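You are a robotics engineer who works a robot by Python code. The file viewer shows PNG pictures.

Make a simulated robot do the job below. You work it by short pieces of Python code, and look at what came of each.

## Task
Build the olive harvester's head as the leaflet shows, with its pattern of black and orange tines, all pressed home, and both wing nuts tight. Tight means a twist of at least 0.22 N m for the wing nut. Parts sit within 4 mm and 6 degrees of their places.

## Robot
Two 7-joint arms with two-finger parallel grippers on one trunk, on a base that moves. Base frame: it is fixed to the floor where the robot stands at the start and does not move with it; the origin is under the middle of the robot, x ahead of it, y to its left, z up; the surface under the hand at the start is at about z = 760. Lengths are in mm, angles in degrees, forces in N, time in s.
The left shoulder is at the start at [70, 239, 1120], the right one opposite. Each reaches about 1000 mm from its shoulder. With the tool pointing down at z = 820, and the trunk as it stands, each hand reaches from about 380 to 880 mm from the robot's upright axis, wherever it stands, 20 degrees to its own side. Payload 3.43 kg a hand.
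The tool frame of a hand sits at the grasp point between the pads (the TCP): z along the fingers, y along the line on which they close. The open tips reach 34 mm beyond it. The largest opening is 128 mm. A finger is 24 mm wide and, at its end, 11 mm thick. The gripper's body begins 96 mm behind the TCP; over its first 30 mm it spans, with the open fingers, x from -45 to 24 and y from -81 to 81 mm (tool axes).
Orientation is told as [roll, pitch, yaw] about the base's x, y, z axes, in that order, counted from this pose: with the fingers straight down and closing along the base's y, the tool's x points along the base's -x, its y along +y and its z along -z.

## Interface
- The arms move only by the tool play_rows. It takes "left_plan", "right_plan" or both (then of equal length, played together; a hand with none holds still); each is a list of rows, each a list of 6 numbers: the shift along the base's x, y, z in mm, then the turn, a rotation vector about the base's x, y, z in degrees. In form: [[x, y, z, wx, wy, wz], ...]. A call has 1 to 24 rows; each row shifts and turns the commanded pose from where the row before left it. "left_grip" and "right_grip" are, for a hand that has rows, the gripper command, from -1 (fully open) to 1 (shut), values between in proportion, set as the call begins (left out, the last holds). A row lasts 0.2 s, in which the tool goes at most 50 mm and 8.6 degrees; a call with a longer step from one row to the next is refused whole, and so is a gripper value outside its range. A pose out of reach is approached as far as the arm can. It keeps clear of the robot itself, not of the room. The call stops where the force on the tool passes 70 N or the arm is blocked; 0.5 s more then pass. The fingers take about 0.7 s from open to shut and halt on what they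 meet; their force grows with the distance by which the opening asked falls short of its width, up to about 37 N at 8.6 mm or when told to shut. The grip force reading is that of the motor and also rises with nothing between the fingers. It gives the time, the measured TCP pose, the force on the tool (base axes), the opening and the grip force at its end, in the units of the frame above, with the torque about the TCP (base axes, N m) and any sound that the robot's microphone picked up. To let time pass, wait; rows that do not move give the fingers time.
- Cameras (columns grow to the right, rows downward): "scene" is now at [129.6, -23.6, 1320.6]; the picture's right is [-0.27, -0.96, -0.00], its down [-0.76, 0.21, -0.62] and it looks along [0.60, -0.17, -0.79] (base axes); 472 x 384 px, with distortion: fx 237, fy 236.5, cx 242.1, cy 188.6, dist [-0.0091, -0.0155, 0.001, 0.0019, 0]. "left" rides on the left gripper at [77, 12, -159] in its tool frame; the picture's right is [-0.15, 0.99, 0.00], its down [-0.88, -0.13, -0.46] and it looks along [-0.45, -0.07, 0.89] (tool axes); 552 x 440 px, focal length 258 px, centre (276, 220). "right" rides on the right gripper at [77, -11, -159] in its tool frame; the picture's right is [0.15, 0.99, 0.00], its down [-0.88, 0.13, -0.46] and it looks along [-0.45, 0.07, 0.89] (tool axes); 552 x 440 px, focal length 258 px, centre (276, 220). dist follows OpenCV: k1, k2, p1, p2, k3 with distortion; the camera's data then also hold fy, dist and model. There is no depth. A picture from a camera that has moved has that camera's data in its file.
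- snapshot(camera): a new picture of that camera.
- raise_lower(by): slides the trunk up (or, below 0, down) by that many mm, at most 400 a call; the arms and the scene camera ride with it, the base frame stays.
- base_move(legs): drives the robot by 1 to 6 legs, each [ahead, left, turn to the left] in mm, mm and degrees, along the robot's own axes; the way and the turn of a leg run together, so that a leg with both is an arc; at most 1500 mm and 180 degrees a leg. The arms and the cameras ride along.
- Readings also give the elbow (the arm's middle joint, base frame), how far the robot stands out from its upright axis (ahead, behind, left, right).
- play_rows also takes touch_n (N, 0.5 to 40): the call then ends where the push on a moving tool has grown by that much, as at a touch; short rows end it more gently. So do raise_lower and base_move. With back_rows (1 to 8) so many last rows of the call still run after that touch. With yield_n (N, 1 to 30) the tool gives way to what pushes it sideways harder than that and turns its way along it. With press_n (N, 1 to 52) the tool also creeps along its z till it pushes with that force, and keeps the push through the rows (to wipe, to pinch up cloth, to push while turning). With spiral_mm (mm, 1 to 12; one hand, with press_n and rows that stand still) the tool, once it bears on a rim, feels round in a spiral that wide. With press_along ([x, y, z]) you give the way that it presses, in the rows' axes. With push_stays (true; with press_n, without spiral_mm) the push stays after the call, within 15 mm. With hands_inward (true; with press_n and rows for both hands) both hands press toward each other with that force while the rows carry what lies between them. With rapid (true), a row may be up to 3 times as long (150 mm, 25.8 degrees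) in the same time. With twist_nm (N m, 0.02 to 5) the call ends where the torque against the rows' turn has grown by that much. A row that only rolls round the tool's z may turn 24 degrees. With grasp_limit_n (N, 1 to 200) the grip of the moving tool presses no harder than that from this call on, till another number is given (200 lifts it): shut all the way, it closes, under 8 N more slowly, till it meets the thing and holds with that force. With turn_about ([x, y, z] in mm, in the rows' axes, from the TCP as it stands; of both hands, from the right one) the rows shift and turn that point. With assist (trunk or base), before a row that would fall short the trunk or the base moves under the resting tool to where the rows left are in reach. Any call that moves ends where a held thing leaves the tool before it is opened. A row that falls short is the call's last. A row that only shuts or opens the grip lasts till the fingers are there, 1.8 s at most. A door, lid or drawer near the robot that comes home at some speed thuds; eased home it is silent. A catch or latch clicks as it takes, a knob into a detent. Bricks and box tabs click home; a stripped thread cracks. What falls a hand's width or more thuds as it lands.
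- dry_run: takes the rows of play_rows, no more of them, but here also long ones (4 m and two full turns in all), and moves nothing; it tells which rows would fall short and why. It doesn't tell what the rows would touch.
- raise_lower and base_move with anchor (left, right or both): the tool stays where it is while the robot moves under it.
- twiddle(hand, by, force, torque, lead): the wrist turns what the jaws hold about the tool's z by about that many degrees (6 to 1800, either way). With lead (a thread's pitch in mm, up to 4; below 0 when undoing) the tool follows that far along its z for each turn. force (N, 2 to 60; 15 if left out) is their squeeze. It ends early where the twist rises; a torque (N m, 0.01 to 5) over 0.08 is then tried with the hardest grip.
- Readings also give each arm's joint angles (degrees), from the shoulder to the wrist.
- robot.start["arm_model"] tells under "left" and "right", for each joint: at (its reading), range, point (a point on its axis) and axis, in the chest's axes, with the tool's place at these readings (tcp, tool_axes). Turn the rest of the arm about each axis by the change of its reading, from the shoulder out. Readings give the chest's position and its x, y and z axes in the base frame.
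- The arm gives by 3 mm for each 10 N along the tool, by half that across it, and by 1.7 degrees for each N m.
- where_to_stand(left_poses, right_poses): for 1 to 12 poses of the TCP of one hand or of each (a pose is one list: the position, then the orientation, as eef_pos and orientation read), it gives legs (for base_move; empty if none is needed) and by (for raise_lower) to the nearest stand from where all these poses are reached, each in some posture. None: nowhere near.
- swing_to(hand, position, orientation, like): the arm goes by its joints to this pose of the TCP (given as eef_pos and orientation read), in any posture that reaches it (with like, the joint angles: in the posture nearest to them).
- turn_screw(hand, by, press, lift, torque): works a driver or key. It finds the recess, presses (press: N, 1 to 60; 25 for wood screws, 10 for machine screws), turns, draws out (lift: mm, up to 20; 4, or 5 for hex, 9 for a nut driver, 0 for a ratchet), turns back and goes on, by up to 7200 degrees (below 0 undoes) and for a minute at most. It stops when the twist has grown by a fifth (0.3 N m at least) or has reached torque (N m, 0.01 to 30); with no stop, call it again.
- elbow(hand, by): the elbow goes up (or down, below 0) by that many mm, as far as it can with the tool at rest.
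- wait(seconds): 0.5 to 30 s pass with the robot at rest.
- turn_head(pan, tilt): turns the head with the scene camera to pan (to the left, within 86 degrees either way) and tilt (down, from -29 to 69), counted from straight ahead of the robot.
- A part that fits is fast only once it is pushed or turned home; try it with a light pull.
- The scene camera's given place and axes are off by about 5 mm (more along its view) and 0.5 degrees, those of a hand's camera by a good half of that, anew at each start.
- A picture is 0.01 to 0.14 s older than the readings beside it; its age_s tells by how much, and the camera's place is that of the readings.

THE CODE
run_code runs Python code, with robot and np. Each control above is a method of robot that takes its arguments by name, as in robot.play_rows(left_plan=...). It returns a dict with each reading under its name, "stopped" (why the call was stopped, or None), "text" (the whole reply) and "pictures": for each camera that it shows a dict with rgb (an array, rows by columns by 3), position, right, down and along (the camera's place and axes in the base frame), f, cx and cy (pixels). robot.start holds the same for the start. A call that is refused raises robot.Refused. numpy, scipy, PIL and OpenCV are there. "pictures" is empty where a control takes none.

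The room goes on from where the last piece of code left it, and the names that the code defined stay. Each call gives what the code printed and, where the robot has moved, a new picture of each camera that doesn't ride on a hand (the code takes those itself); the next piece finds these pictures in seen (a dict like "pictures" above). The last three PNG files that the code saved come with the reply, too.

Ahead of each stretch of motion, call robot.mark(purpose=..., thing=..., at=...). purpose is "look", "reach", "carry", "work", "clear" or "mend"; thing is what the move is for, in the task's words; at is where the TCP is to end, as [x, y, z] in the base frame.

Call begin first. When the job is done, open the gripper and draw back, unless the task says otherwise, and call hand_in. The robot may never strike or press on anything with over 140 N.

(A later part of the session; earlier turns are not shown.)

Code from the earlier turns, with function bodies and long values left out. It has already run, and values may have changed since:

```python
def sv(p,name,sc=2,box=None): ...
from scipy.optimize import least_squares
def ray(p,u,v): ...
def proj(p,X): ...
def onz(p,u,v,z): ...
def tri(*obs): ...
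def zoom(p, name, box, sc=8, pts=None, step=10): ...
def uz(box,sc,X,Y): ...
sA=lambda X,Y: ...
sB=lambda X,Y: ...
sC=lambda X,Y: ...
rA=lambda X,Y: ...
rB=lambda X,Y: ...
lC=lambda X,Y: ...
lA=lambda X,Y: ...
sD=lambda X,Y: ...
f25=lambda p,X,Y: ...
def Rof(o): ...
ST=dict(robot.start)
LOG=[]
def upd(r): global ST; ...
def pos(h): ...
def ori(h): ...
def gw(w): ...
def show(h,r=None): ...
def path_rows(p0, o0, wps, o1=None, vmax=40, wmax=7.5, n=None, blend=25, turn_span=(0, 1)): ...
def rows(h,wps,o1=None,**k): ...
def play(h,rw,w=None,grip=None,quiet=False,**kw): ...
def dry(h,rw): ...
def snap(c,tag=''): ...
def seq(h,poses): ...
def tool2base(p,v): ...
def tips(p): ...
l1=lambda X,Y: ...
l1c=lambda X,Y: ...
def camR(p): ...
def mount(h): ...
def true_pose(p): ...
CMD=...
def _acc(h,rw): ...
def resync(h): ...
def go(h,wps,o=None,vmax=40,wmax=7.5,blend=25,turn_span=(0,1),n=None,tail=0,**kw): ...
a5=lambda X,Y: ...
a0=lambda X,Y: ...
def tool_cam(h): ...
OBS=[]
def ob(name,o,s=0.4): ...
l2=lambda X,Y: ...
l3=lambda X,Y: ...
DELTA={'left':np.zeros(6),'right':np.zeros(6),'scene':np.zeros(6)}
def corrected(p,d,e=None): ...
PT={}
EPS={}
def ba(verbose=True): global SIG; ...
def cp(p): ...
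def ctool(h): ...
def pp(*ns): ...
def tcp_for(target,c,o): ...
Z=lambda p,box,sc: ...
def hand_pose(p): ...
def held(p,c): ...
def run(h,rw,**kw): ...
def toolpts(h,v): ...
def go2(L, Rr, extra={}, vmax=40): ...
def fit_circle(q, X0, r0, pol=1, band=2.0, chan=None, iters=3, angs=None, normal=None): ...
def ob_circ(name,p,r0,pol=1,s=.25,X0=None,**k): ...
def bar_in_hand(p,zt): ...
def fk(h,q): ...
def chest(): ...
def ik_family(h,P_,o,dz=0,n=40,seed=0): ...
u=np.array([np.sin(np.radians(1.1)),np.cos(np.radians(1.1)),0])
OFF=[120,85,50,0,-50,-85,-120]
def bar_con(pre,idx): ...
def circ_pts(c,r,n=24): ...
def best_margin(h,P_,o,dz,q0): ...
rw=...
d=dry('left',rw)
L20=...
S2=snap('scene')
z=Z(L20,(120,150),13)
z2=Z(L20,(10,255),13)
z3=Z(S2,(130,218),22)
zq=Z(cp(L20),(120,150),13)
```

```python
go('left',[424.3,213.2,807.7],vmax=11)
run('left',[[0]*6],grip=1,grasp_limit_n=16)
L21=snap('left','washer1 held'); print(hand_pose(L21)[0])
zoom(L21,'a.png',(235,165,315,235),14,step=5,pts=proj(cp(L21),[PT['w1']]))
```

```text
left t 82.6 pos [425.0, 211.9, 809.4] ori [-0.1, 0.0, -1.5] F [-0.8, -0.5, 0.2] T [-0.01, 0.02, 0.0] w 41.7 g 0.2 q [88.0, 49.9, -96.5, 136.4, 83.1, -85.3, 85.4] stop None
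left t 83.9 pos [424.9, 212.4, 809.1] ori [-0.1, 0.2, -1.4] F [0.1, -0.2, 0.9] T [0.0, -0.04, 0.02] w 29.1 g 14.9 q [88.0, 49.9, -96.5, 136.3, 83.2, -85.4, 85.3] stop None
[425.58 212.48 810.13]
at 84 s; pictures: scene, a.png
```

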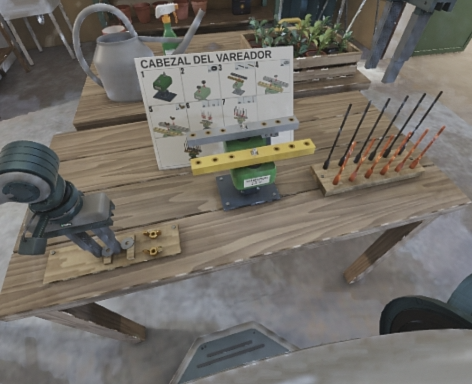

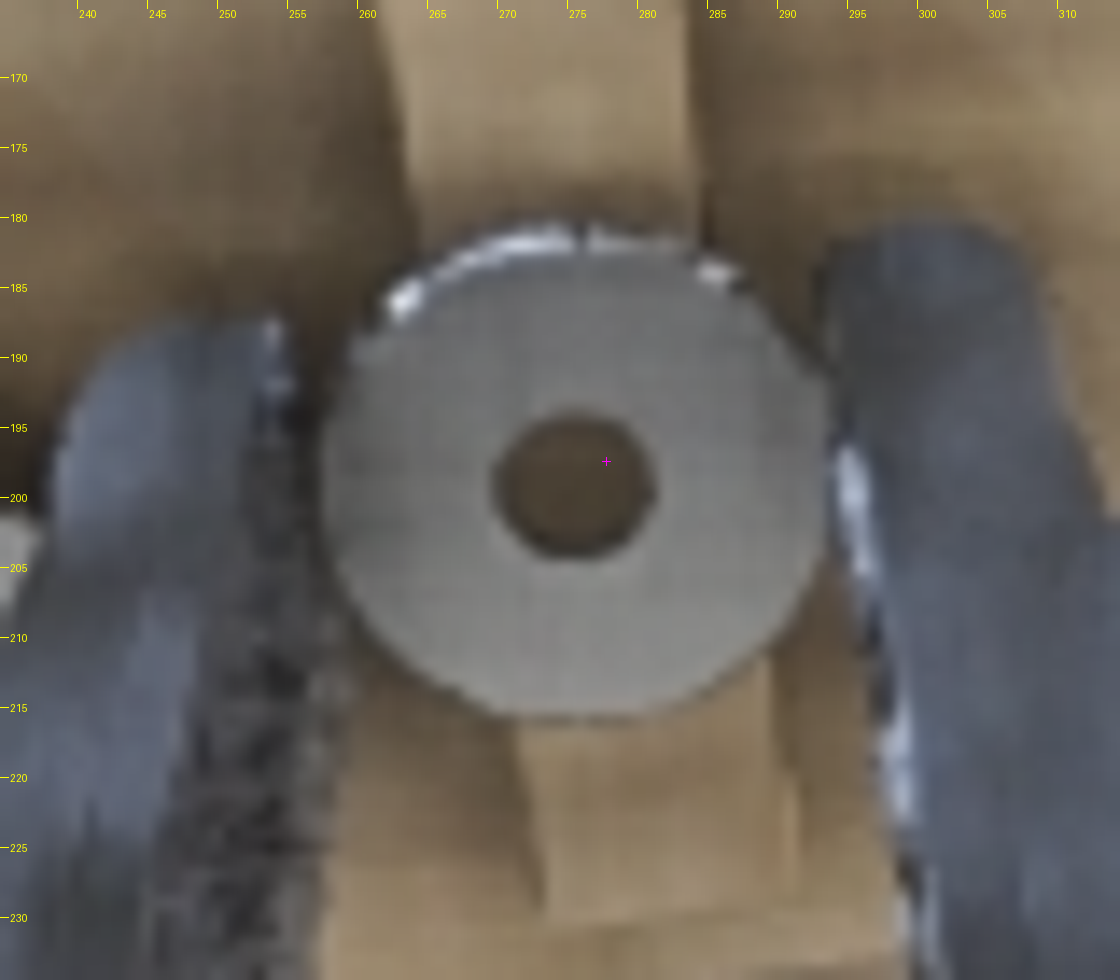

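```python
robot.mark(purpose='carry',thing='washer',at=[572.3,-148.3,977])
r=upd(robot.raise_lower(by=220,anchor='right')); LOG.append(r['text']); show('left'); show('right'); print(r['text'][-420:])
resync('left'); resync('right')
L22=snap('left','washer1 lifted')
def washer_in_hand(p,zt=30):
    T=ctool('left'); T['rgb']=p['rgb']
    c_,r_,e_,n_=fit_circle(T,[0,0,zt],4.6,0,band=2.2); print('  hole',c_,round(r_,2),round(e_,2),n_); return c_
cw=washer_in_hand(L21); cw=washer_in_hand(L22)
zoom(L22,'a.png',(235,165,315,235),10,step=5,pts=proj(ctool('left'),circ_pts(cw,15)))
```

```text
left t 87.9 pos [424.7, 213.0, 1029.5] ori [-0.1, 0.2, -1.4] F [-0.1, -1.1, -0.7] T [-0.02, 0.02, 0.02] w 29.1 g 14.7 q [89.4, 49.9, -97.3, 136.4, 84.2, -84.9, 85.4] stop None
right t 87.9 pos [522.0, -420.2, 1088.7] ori [0.2, -0.1, 88.8] F [-0.1, 0.2, -0.1] T [0.02, -0.01, 0.02] w 50.1 g 0.1 q [109.9, 68.1, -111.8, 112.9, 95.6, -84.2, -45.8] stop None
t_gripper_width: 50.1
right_grasp_force: 0.1
right_joint angles: [109.9, 68.1, -111.8, 112.9, 95.6, -84.2, -45.8]
right_elbow: [253.4, -625.7, 1357.5]
trunk travel left (down, up): [-789.0, 151.0]
robot x, y, heading: [-1.5, -1.2, 0.1]
stands out: [587.0, 299.0, 618.0, 706.0]
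chest position: [4.5, -1.0, 1306.2]
chest axes: [[1.0, 0.0, -0.0035], [0.0, 1.0, 0.0006], [0.0035, -0.0006, 1.0]]
head pan, tilt: [-15.6, 51.6]
  hole [ 0.16 -0.31 30.  ] 4.55 0.11 48
  hole [ 0.31 -0.18 30.  ] 4.3 0.2 48
at 88 s; pictures: scene, a.png
```

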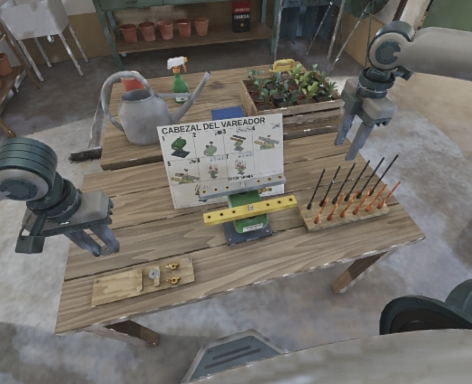

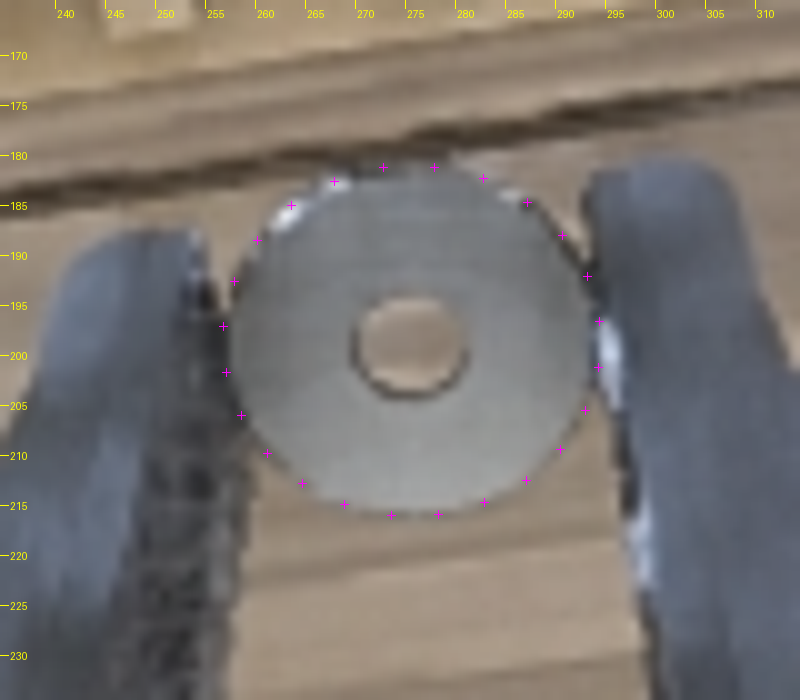

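```python
def sleeves(p,names=None,add=True,verbose=True):
    q=cp(p); out=[]
    for n in names or [k for k in PT if k[0] in 'GY' and k[1].isdigit()]:
        uv=proj(q,circ_pts(PT[n],10,8))
        if uv[:,0].min()<2 or uv[:,0].max()>549 or uv[:,1].min()<2 or uv[:,1].max()>300: continue
        try:
            if n[0]=='G': c_,r_,e_,k=fit_circle(q,PT[n],7.4,1,band=3,chan=[-1,0,1]); ok=abs(r_-7.42)<.25 and e_<.17 and k>=44
            else: c_,r_,e_,k=fit_circle(q,PT[n],4.0,1,band=2.8); ok=abs(r_-3.97)<.3 and e_<.2 and k>=44
        except Exception: continue
        if ok:
            u_=proj(q,c_); out.append((n,u_))
            if add: OBS.append((n,p,u_[0],u_[1],.2 if n[0]=='G' else .3))
        if verbose: print('   ',n,'ok' if ok else '--',(c_-PT[n])[:2],round(r_,2),round(e_,2),k)
    return out
def locate(p,extra=()):
    o=[(x[0],np.array(x[2:4]),x[4]) for x in OBS if x[1] is p and x[0] in PT]
    def f(e):
        q=corrected(p,DELTA[p['cam']],e); return np.r_[np.concatenate([(proj(q,PT[n])-uv)/s for n,uv,s in o]) if o else [],e/[.6,.6,.6,.1,.1,.1]]
    s=least_squares(f,np.zeros(6),loss='soft_l1',f_scale=2); EPS[id(p)]=s.x; print('   eps',s.x,'rms %.2f n %d'%(np.sqrt(np.mean(s.fun**2)),len(o)))
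for i,s_ in enumerate(OFF):
    if s_: PT['Y%d'%i]=np.r_[PT['sqF'][:2],941.3]+u*s_
PT['G0']=PT['G1']+(PT['G1']-PT['G2'])
tg=tcp_for([*PT['studR'][:2],956],cw+[0,0,2],[0,0,-1.4])
go('left',[[tg[0],tg[1],1025],tg],[0,0,-1.4],blend=12)
L23=snap('left','washer1 over rear'); sleeves(L23); locate(L23)
cw=washer_in_hand(L23); print('washer',held(L23,cw+[0,0,2]),'stud',PT['studR'],CMD['left'])
sv(L23,'a.png',2.5); zoom(L23,'b.png',(235,165,315,235),12,step=5,pts=proj(cp(L23),[PT['studR']]))
```

```text
left t 91.0 pos [573.5, -150.5, 989.4] ori [0.1, -0.1, -1.4] F [-0.4, 0.2, -0.7] T [-0.01, -0.01, 0.0] w 29.1 g 13.7 q [85.1, -3.6, -96.1, 78.7, 86.0, -83.3, 81.5] stop None
    G1 ok [-0.74  0.06] 7.35 0.05 48
    G2 ok [-0.69  0.05] 7.4 0.03 48
    G4 ok [-0.67  0.12] 7.35 0.04 48
    G5 ok [-0.67  0.14] 7.32 0.07 48
    G6 ok [-0.64  0.2 ] 7.31 0.07 48
    Y0 ok [-0.99  0.04] 4.01 0.06 48
    Y1 -- [-0.99  0.05] 3.95 0.22 48
    Y2 ok [-0.98 -0.04] 3.98 0.07 48
    Y4 ok [-0.91  0.12] 3.97 0.08 48
    Y5 ok [-0.84  0.29] 3.93 0.07 48
    Y6 ok [-0.85  0.44] 3.92 0.08 48
    G0 ok [-0.74  0.  ] 7.32 0.06 48
   eps [ 0.71  0.02  0.05 -0.03 -0.02 -0.01] rms 0.61 n 11
  hole [ 0.08 -0.22 30.  ] 4.47 0.43 48
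washer [ 573.6  -149.73  956.5 ] stud [ 572.2  -148.54  951.72] [array([ 572.52, -148.37,  988.  ]), array([ 0. ,  0. , -1.4])]
at 91 s; pictures: scene, a.png, b.png
```

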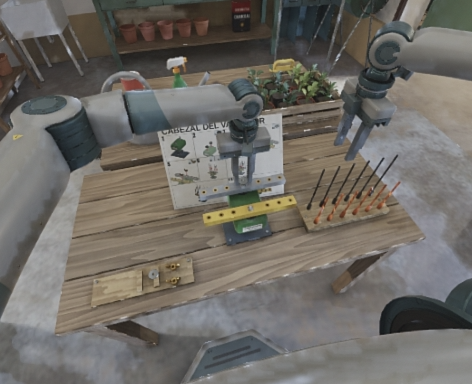

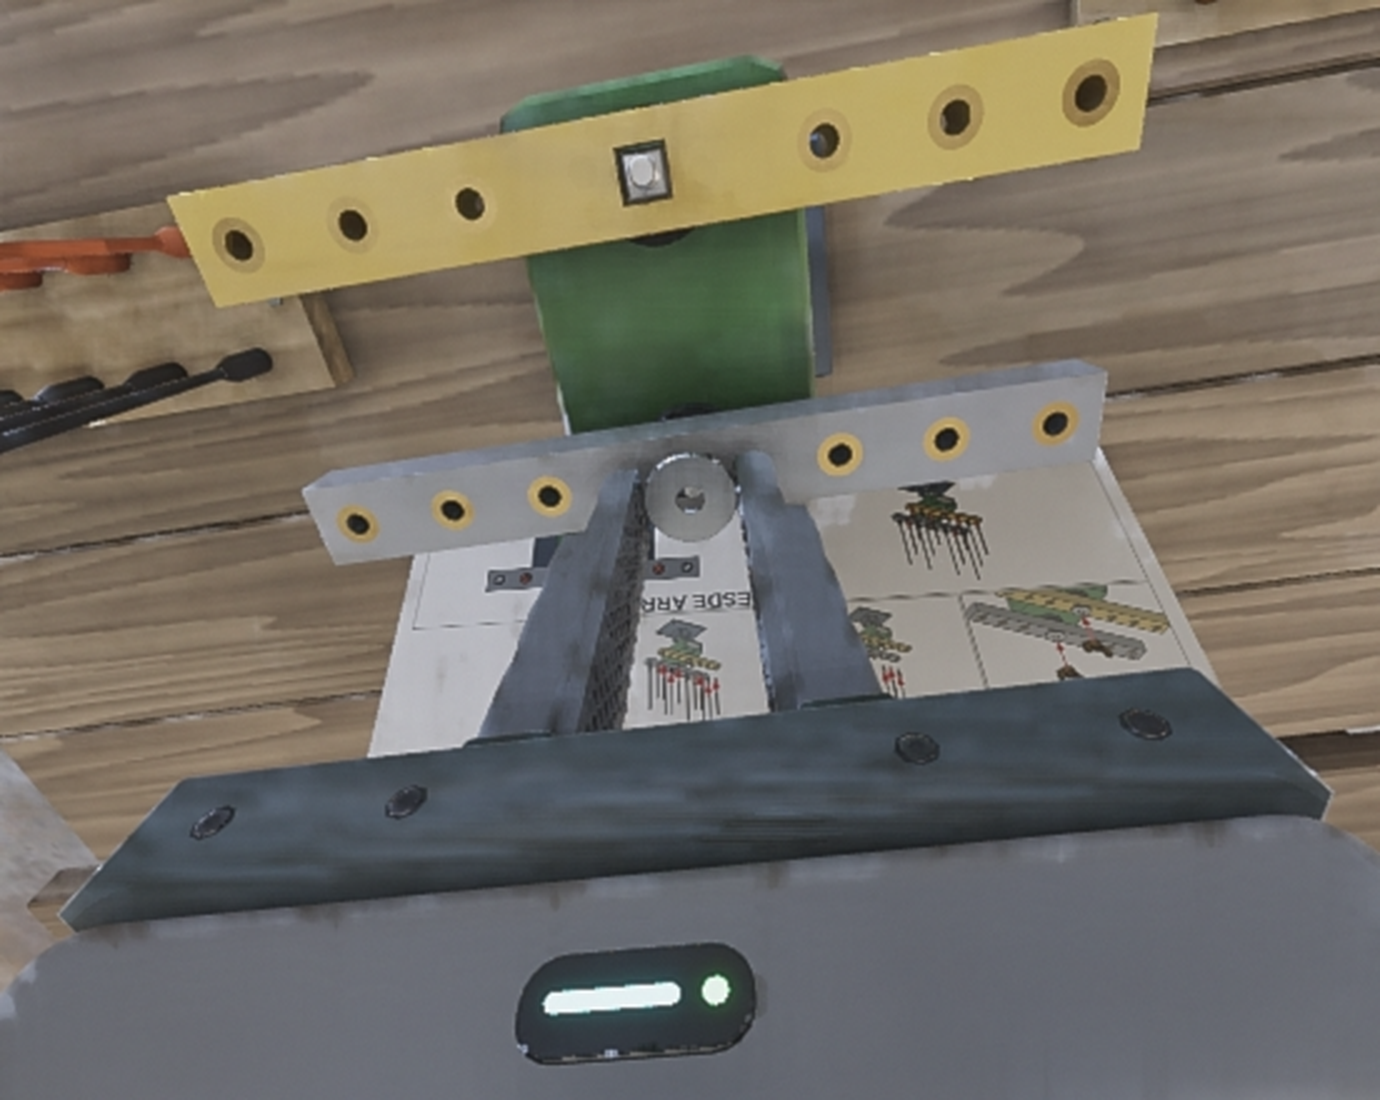

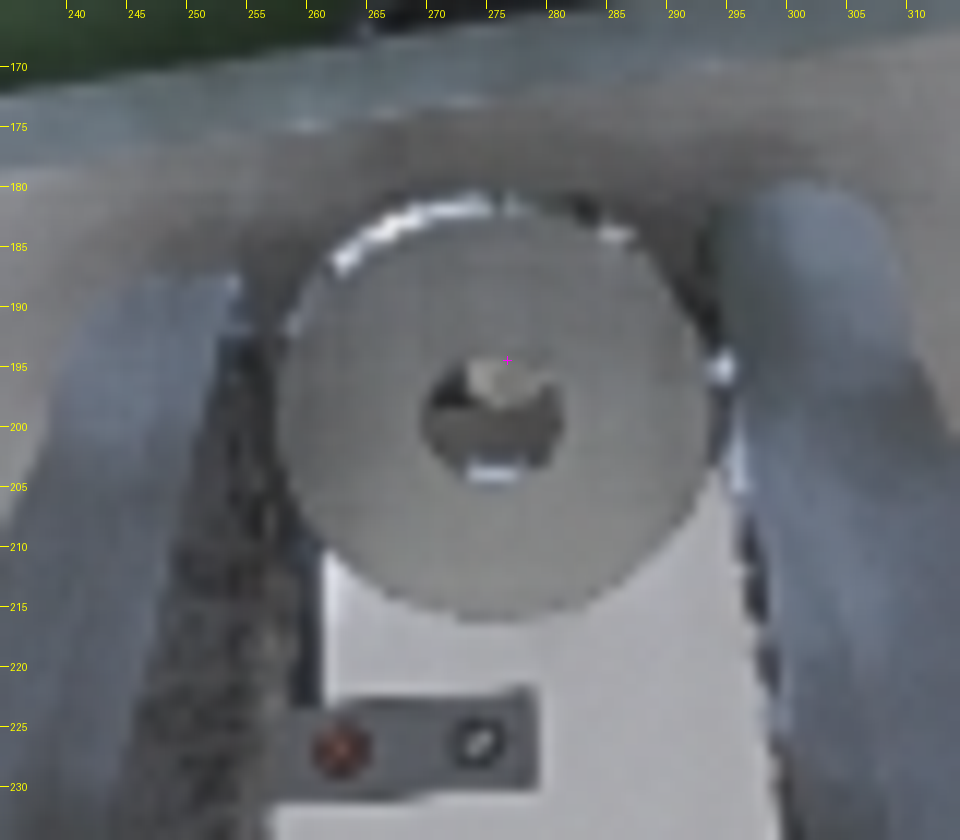

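```python
cw=np.array([0.2,-0.22,30]); d=PT['studR']-held(L23,cw+[0,0,2])
run('left',[[d[0]*.6,d[1]*.6,-1,0,0,0],[d[0]*.4,d[1]*.4,-1,0,0,0],[0,0,-1,0,0,0]]+[[0,0,-2,0,0,0]]*6,touch_n=2.5)
L24=snap('left','washer1 down'); sleeves(L24,verbose=False); locate(L24); print(held(L24,cw+[0,0,2]),hand_pose(L24)[0])
zoom(L24,'b.png',(235,165,315,235),12,step=5,pts=proj(cp(L24),[PT['studR']]))
```

```text
left t 92.8 pos [572.2, -148.2, 982.9] ori [0.1, -0.1, -1.4] F [1.5, -1.6, 0.2] T [0.0, -0.02, 0.01] w 29.1 g 14.6 q [84.6, -3.2, -96.3, 79.4, 85.4, -83.0, 81.8] stop stopped in row 7 (left hand): the force on the tool changed by as much as was asked; the commanded pose now lies on the row's line, as far along as the tool got
   >> ["stopped in row 7 (left hand): the force on the tool changed by as much as was asked; the commanded pose now lies on the row's line, as far along as the tool got"]
   eps [ 0.26 -0.38  0.67 -0.08 -0.02  0.02] rms 0.65 n 10
[ 571.74 -147.8   950.16] [ 571.86 -147.58  982.16]
at 93 s; pictures: scene, b.png
```

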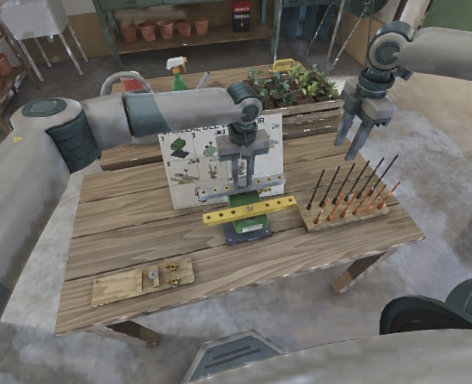

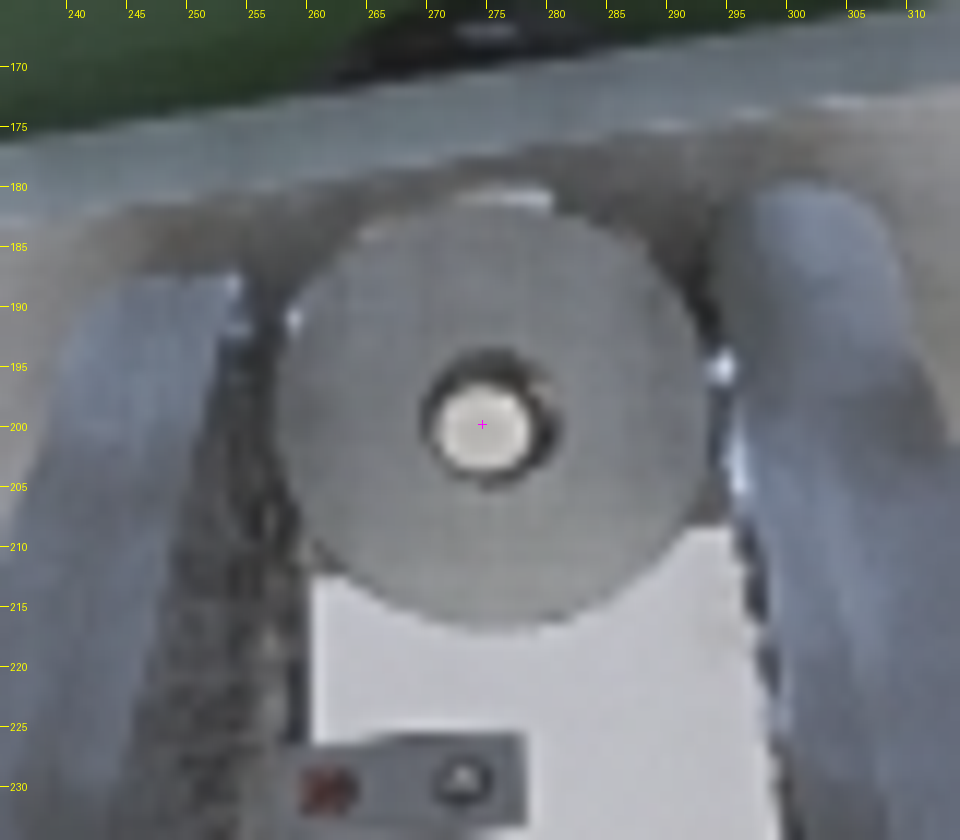

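```python
run('left',[[.7,-.8,-1,0,0,0]]+[[0,0,-2,0,0,0]]*4,touch_n=4)
L25=snap('left','washer1 down2'); sleeves(L25,verbose=False); locate(L25); print(held(L25,cw+[0,0,2]),hand_pose(L25)[0])
zoom(L25,'b.png',(235,165,315,235),12,step=5,pts=proj(cp(L25),[PT['studR']]))
```

```text
left t 94.2 pos [571.7, -149.3, 974.6] ori [0.1, -0.2, -1.4] F [-0.1, -1.3, 0.5] T [-0.04, -0.01, -0.02] w 29.1 g 14.4 q [83.9, -3.4, -96.6, 78.7, 84.8, -82.5, 81.5] stop None
   eps [ 0.29  0.46 -0.17 -0.01  0.04  0.04] rms 0.63 n 12
[ 572.72 -148.24  942.45] [ 572.83 -148.01  974.45]
at 94 s; pictures: scene, b.png
```

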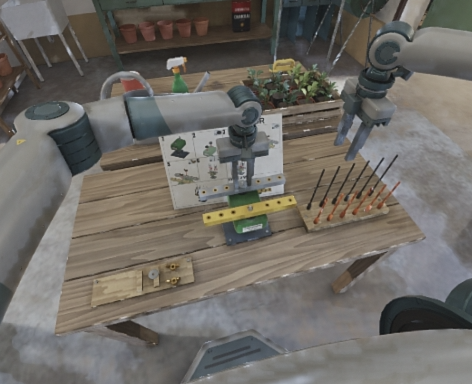

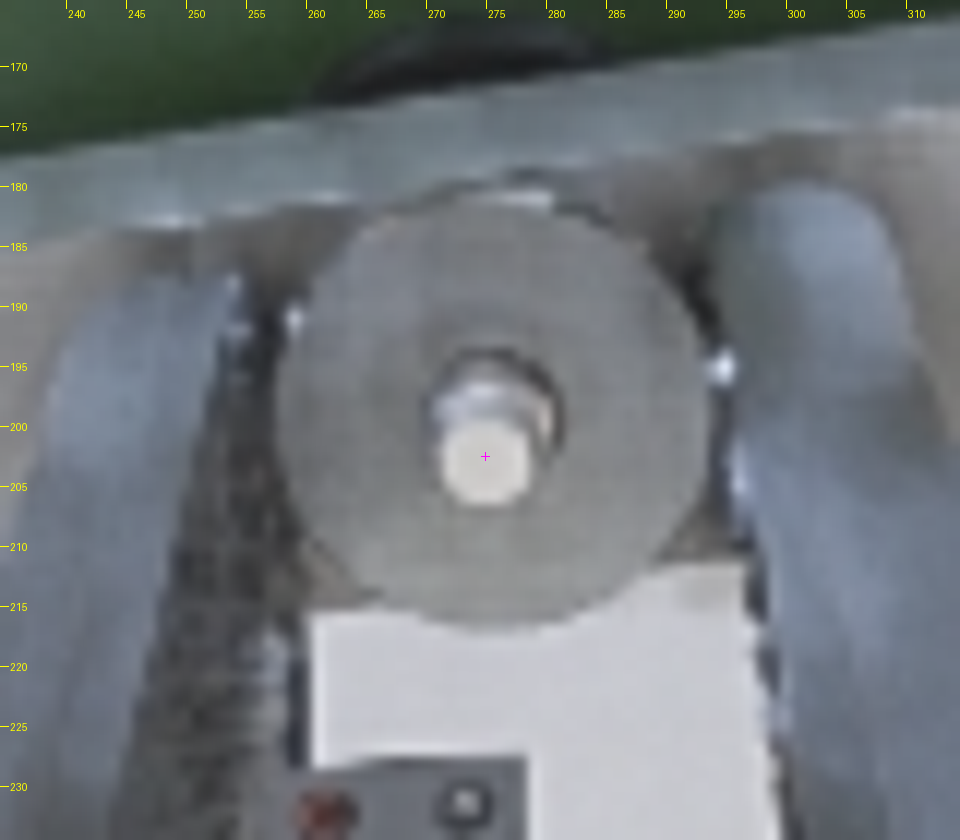

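```python
robot.mark(purpose='clear',thing='washer',at=[572,-148,1010])
run('left',[[0]*6],w=38)
robot.mark(purpose='reach',thing='second washer',at=[431.4,165,809.5])
rw=path_rows(*CMD['left'],[[572,-148,1015],[470,70,1005],[431.4,165.2,900],[431.4,165.2,828]],vmax=38,blend=30)
d=dry('left',rw)
if 'every row' in d['text']:
    run('left',rw)
    L26=snap('left','washer2 pre')
    c_=fit_circle(cp(L26),PT['w2'],15,-1,chan=[-1,0,1]); print(c_,hand_pose(L26)[0],CMD['left'])
    zoom(L26,'b.png',(165,135,335,260),7,pts=proj(cp(L26),[PT[n] for n in('w2','nA','nB')]))
```

```text
left t 94.8 pos [572.1, -148.9, 974.4] ori [0.1, 0.0, -1.4] F [0.0, 0.4, 2.1] T [0.0, 0.0, -0.02] w 38.1 g 0.0 q [83.8, -3.4, -96.6, 78.5, 84.9, -82.6, 81.2] stop None
15 rows: every row is in reach
left t 99.2 pos [432.9, 163.9, 828.0] ori [0.2, -0.1, -1.4] F [-0.7, 0.4, -0.1] T [-0.03, -0.02, 0.02] w 38.1 g 0.1 q [70.6, 38.5, -108.7, 121.3, 59.5, -73.1, 88.7] stop None
(array([431.39, 165.27, 779.13]), np.float64(14.772326834525291), 0.6708392961336416, 47) [433.62 164.35 827.49] [array([431.4, 165.2, 828. ]), array([ 0. ,  0. , -1.4])]
at 99 s; pictures: scene, b.png
```

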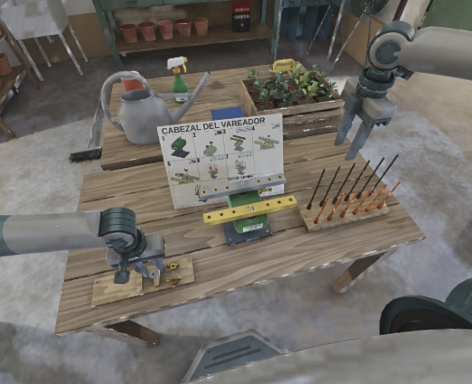

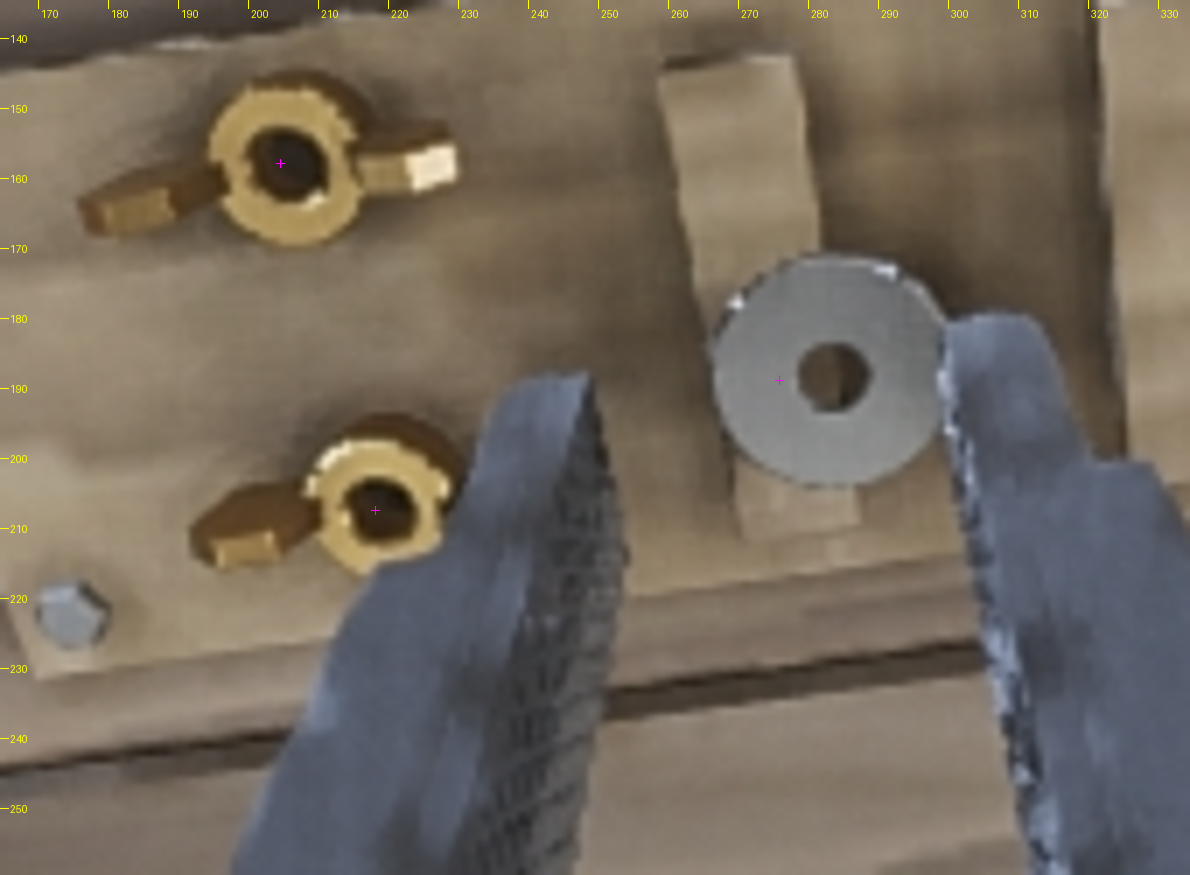

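```python
z=Z(L26,(165,135),7); ob('nA',z(287,165),.3); ob('nB',z(381,510),.3); ob('trayS2',z(68,617),.4); locate(L26)
X=onz(cp(L26),*z(834,376)[1:],779.4); c_,r_,e_,n_=fit_circle(cp(L26),X,15,-1,chan=[-1,0,1]); print(X,c_,r_,e_)
t,_=hand_pose(L26); d=np.array([c_[0],c_[1]-.7,809.3])-t; print(t,d)
run('left',[[d[0]*.5,d[1]*.5,-2,0,0,0],[d[0]*.5,d[1]*.5,-3,0,0,0],[0,0,-4,0,0,0]])
L27=snap('left','washer2 close')
zoom(L27,'b.png',(205,150,335,240),9,pts=proj(cp(L27),[c_])); print(hand_pose(L27)[0])
```

```text
eps [-0.17 -0.42  0.08 -0.03  0.02  0.01] rms 0.52 n 3
[431.7  170.88 779.4 ] [431.38 170.95 779.4 ] 15.23374886237174 0.22821976090882812
[433.41 163.86 827.55] [ -2.03   6.39 -18.25]
left t 100.3 pos [430.5, 170.9, 817.6] ori [0.2, -0.1, -1.4] F [-0.2, -0.1, 0.0] T [0.0, 0.0, -0.01] w 38.1 g 0.0 q [69.5, 39.2, -109.2, 120.8, 58.3, -72.3, 88.1] stop None
[430.79 170.58 817.42]
at 100 s; pictures: scene, b.png
```

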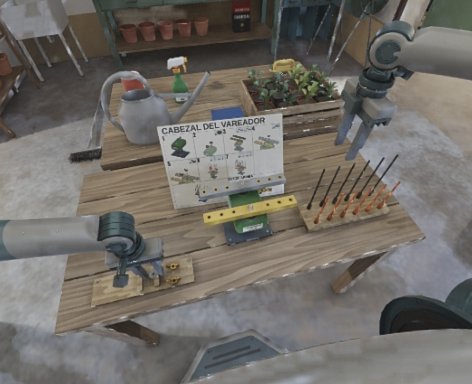

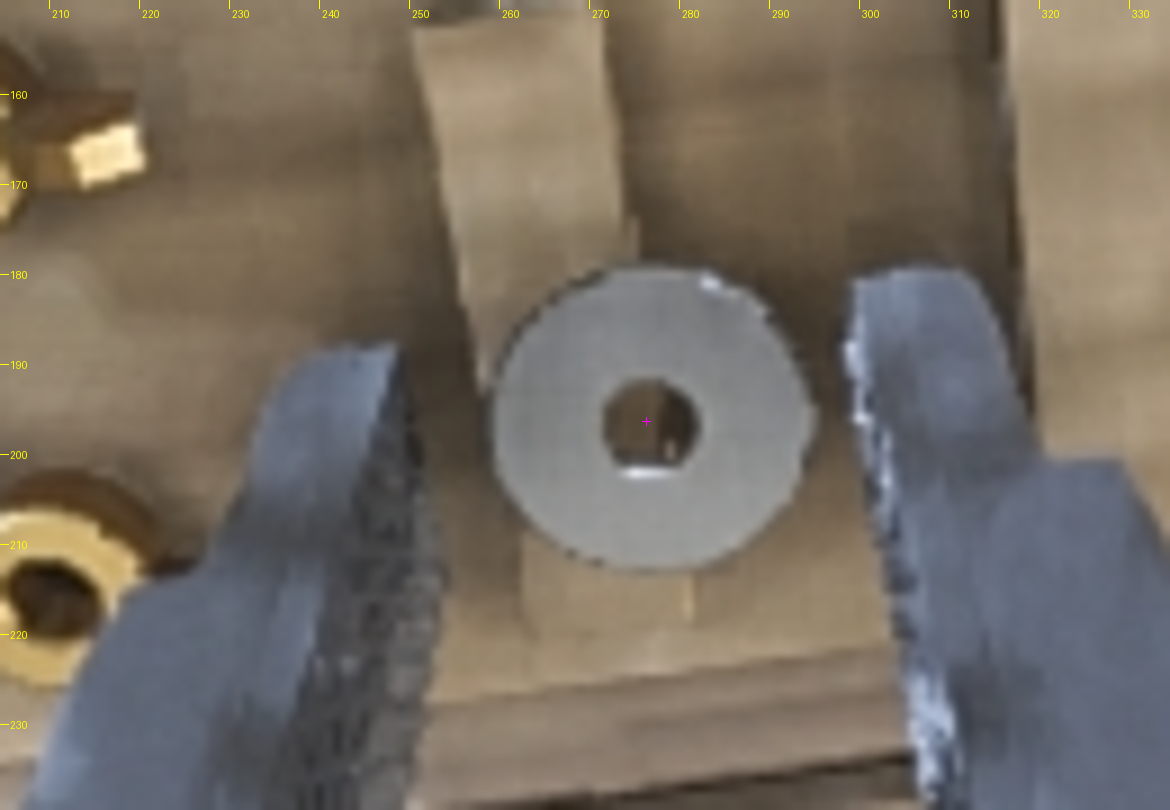

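```python
run('left',[[0.3,0,-3,0,0,0],[0,0,-3,0,0,0],[0,0,-2,0,0,0]])
run('left',[[0]*6],grip=1)
L28=snap('left','washer2 held'); cw=washer_in_hand(L28)
zoom(L28,'a.png',(235,165,315,235),10,step=5,pts=proj(ctool('left'),circ_pts(cw,15)))
if 27<ST['left_gripper_width']<32:
    robot.mark(purpose='carry',thing='second washer',at=[482.3,-146.7,976])
    tg=tcp_for([*PT['studF'][:2],955],cw+[0,0,2],[0,0,-1.4])
    p=CMD['left'][0]
    go('left',[[p[0],p[1],880],[465,20,1015],[tg[0],tg[1],1022],tg],[0,0,-1.4],blend=16)
    L29=snap('left','washer2 over front'); sleeves(L29,verbose=False); locate(L29)
    cw2=washer_in_hand(L29); print('washer',held(L29,cw+[0,0,2]),'stud',PT['studF'],CMD['left'])
    zoom(L29,'b.png',(235,165,315,300),8,step=5,pts=proj(cp(L29),[PT['studF'],PT['studR']]))
```

```text
left t 101.2 pos [431.7, 170.0, 811.2] ori [0.1, -0.1, -1.4] F [0.7, 0.4, -1.2] T [0.02, 0.01, -0.01] w 38.1 g 0.0 q [68.9, 38.9, -109.3, 120.1, 57.7, -71.9, 88.0] stop None
left t 102.8 pos [431.3, 169.2, 810.2] ori [0.2, 0.0, -1.4] F [0.7, -0.5, 2.0] T [-0.01, 0.01, -0.02] w 29.2 g 14.5 q [69.3, 38.6, -110.0, 119.7, 57.9, -71.3, 88.1] stop None
  hole [-0.14  0.06 30.  ] 4.48 0.12 48
left t 106.5 pos [481.9, -150.1, 987.0] ori [0.2, -0.3, -1.4] F [0.4, 0.1, -0.3] T [0.03, 0.01, -0.02] w 29.2 g 13.8 q [84.6, -2.4, -96.2, 95.8, 83.6, -84.8, 97.4] stop None
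   eps [ 1.26  0.32 -0.12  0.06 -0.01 -0.02] rms 0.61 n 9
  hole [-0.24  0.08 30.  ] 4.4 0.34 48
washer [ 482.19 -148.84  955.2 ] stud [ 482.3  -147.11  951.87] [array([ 482.16, -147.17,  987.  ]), array([ 0. ,  0. , -1.4])]
at 107 s; pictures: scene, a.png, b.png
```

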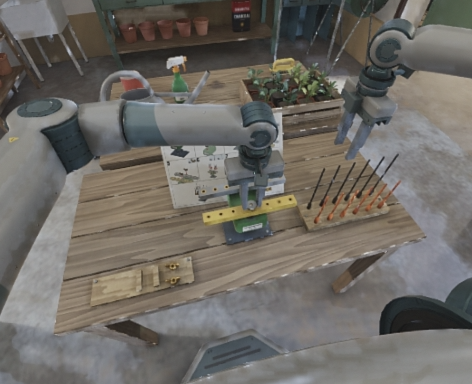

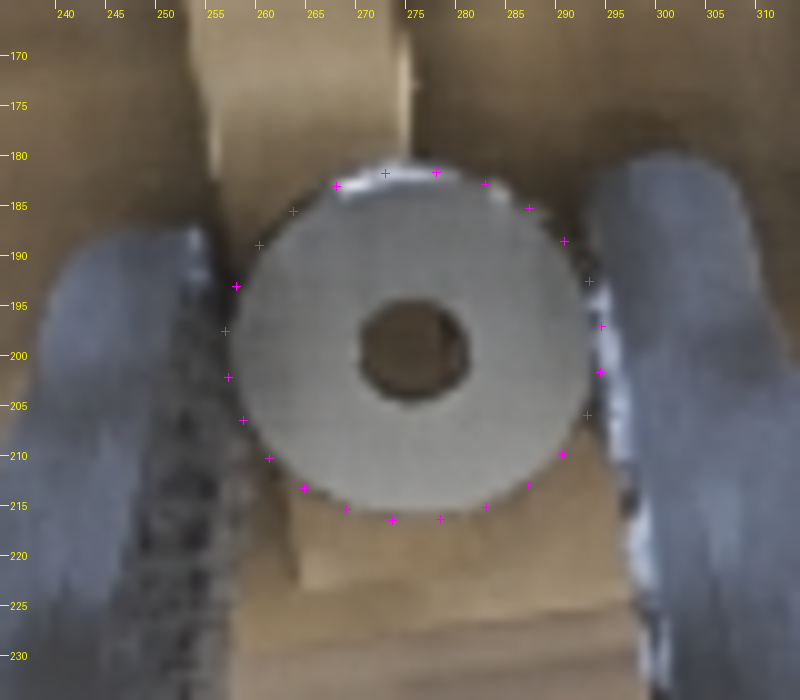

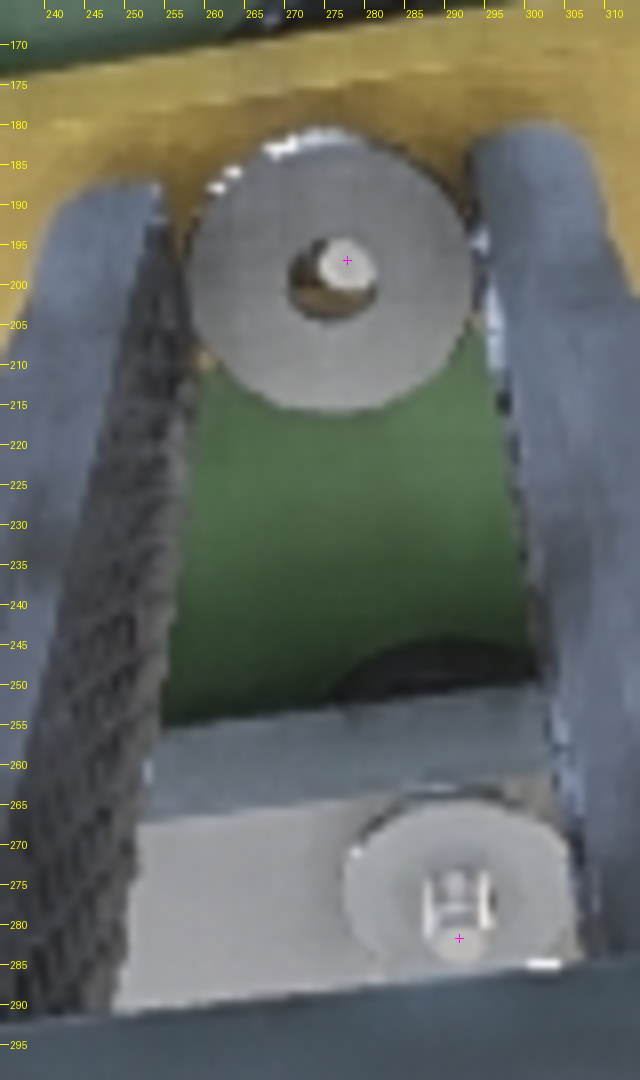

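```python
run('left',[[0.1,.7,-1,0,0,0],[0,.4,-1,0,0,0]]+[[0,0,-2,0,0,0]]*5,touch_n=3.5)
L30=snap('left','washer2 down'); sleeves(L30,verbose=False); locate(L30); print(held(L30,cw+[0,0,2]),hand_pose(L30)[0])
zoom(L30,'b.png',(235,165,315,235),10,step=5,pts=proj(cp(L30),[PT['studF']]))
```

```text
left t 108.1 pos [482.1, -146.5, 983.7] ori [0.2, -0.3, -1.4] F [-0.4, -0.9, -0.3] T [0.01, 0.03, -0.01] w 29.2 g 13.7 q [84.3, -2.1, -96.3, 95.9, 83.2, -84.7, 97.2] stop stopped in row 5 (left hand): the force on the tool changed by as much as was asked; the commanded pose now lies on the row's line, as far along as the tool got
   >> ["stopped in row 5 (left hand): the force on the tool changed by as much as was asked; the commanded pose now lies on the row's line, as far along as the tool got"]
   eps [ 1.14  0.49 -1.08  0.01  0.06  0.04] rms 0.72 n 9
[ 483.39 -146.27  952.17] [ 483.12 -146.47  984.16]
at 108 s; pictures: scene, b.png
```

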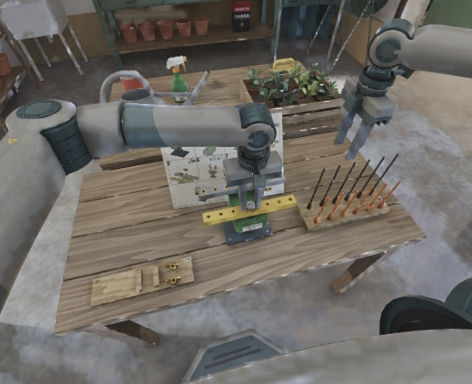

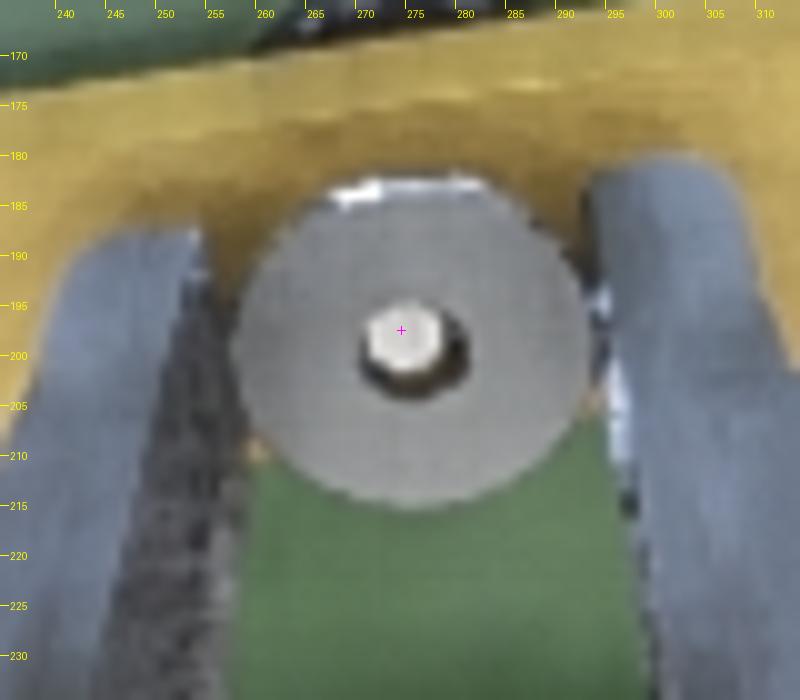

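```python
run('left',[[-.9,-.6,0.3,0,0,0],[0,0,-1,0,0,0]]+[[0,0,-2,0,0,0]]*4,touch_n=4)
L31=snap('left','washer2 down2'); sleeves(L31,verbose=False); locate(L31); print(held(L31,cw+[0,0,2]),hand_pose(L31)[0],CMD['left'])
zoom(L31,'b.png',(235,165,315,235),10,step=5,pts=proj(cp(L31),[PT['studF']]))
```

```text
left t 109.6 pos [481.5, -147.5, 974.7] ori [0.2, -0.3, -1.4] F [0.2, -0.1, 1.2] T [0.02, 0.01, 0.02] w 29.2 g 13.6 q [83.6, -2.3, -96.8, 95.5, 82.5, -84.3, 97.2] stop None
   eps [ 1.2   0.58 -0.27  0.   -0.04  0.03] rms 0.57 n 7
[ 482.93 -146.9   944.  ] [ 482.63 -147.09  976.  ] [array([ 481.36, -146.67,  975.  ]), array([ 0. ,  0. , -1.4])]
at 110 s; pictures: scene, b.png
```

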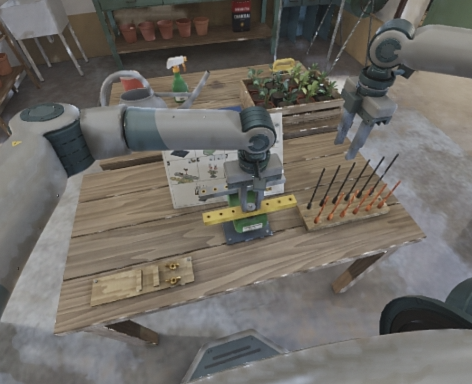

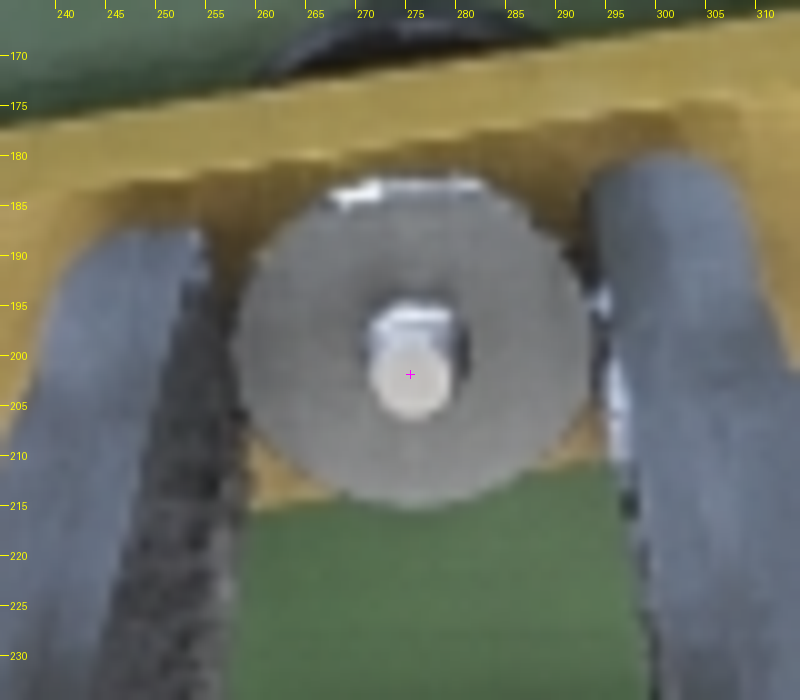

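```python
robot.mark(purpose='clear',thing='second washer',at=[482,-147,1010])
run('left',[[0]*6],w=36)
robot.mark(purpose='reach',thing='wing nut',at=[439.9,111.5,805])
rw=path_rows(*CMD['left'],[[482,-147,1018],[455,30,1000],[440,111.5,910],[440,111.5,832]],[0,0,-99.8],vmax=36,blend=25,turn_span=(.13,.9))+[[0]*6]
d=dry('left',rw)
if 'every row' in d['text']:
    run('left',rw)
    L32=snap('left','nutB pre'); print(hand_pose(L32)[0],CMD['left'])
    zoom(L32,'b.png',(190,135,345,260),8,pts=proj(cp(L32),[PT[n] for n in('nA','nB','trayS2')]))
```

```text
left t 110.2 pos [482.0, -147.4, 974.6] ori [0.3, -0.2, -1.4] F [0.2, -0.6, -0.2] T [0.02, 0.0, 0.0] w 36.0 g 0.0 q [83.6, -2.3, -96.8, 95.4, 82.6, -84.4, 97.1] stop None
20 rows: every row is in reach
left t 114.5 pos [441.5, 111.7, 833.0] ori [0.0, -0.2, -99.6] F [0.0, -1.0, 0.0] T [-0.02, 0.04, 0.01] w 36.0 g 0.0 q [75.9, 30.1, -113.3, 118.8, 63.0, -70.3, -3.6] stop None
[441.44 112.05 833.77] [array([440. , 111.5, 832. ]), array([  0. ,   0. , -99.8])]
at 114 s; pictures: scene, b.png
```

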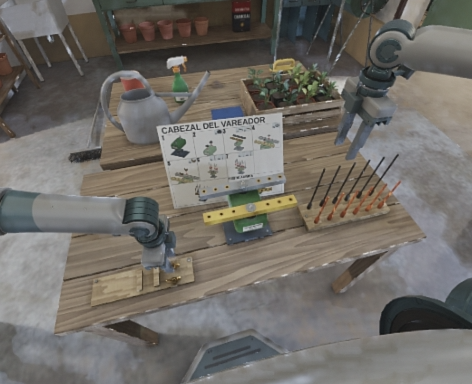

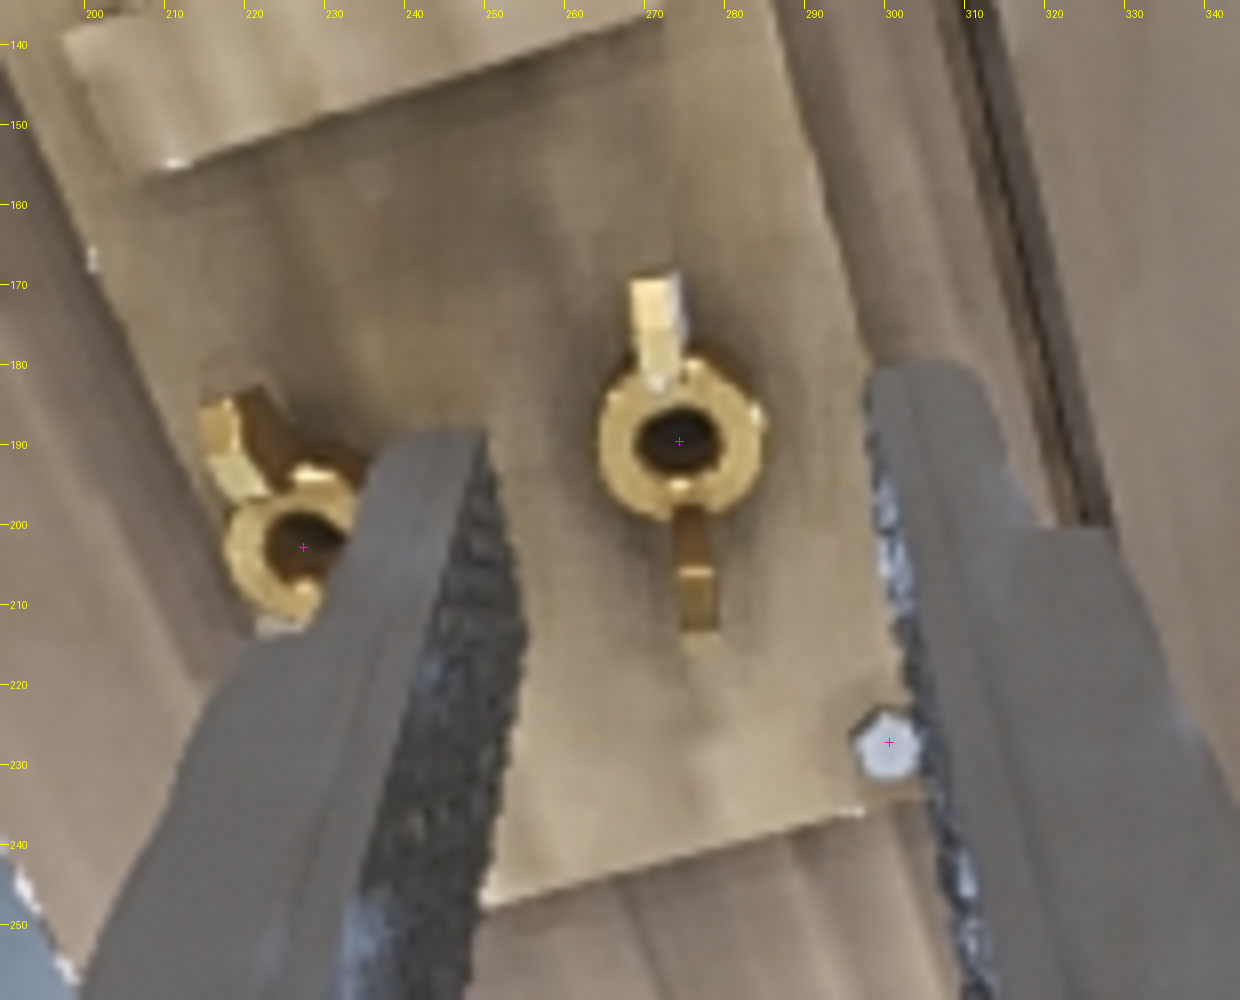

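```python
z=Z(L32,(190,135),8); ob('nB',z(680,440),.3); ob('trayS2',z(888,746),.4); ob('nA',z(303,547),.5); ba(False); pp('nB','nA','studF','studR','G0','G6','Y0','Y6')
go('left',[439.2,111.3,803.5],vmax=9,w=28)
L33=snap('left','nutB low')
def nut_in_hand(p,zt):
    T=ctool('left'); T['rgb']=p['rgb']
    c_,r_,e_,n_=fit_circle(T,[0,0,zt],4.3,1,band=2.2); print('  nut hole',c_,round(r_,2),round(e_,2),n_); return c_
t,_=hand_pose(L33); print(t); cn=nut_in_hand(L33,t[2]-PT['nB'][2])
zoom(L33,'b.png',(235,165,315,240),12,step=5,pts=proj(ctool('left'),[[0,0,cn[2]],cn]))
```

```text
nB [440.  111.4 778.9] [0.4 0.4 1.5]
nA [395.6 112.5 779.1] [0.4 0.4 1.5]
studF [ 482.2 -147.4  951.8] [0.3 0.3 1.3]
studR [ 572.1 -148.8  951.6] [0.2 0.3 1.3]
G0 [574.1 -28.9 941.4] [0.4 0.4 1.4]
G6 [ 569.7 -269.   941. ] [0.3 0.3 1.3]
Y0 [484.  -27.2 941.3] [0.3 0.4 1.4]
Y6 [ 479.5 -267.4  940.7] [0.3 0.5 1.4]
left t 115.8 pos [439.9, 110.5, 802.7] ori [-0.1, -0.2, -99.5] F [0.7, -0.1, -0.3] T [-0.01, -0.02, 0.01] w 28.3 g 0.1 q [73.0, 29.2, -114.3, 115.7, 60.5, -68.8, -4.2] stop None
[441.79 110.94 804.81]
  nut hole [-0.6  -0.55 25.95] 4.85 0.38 48
at 116 s; pictures: scene, b.png
```

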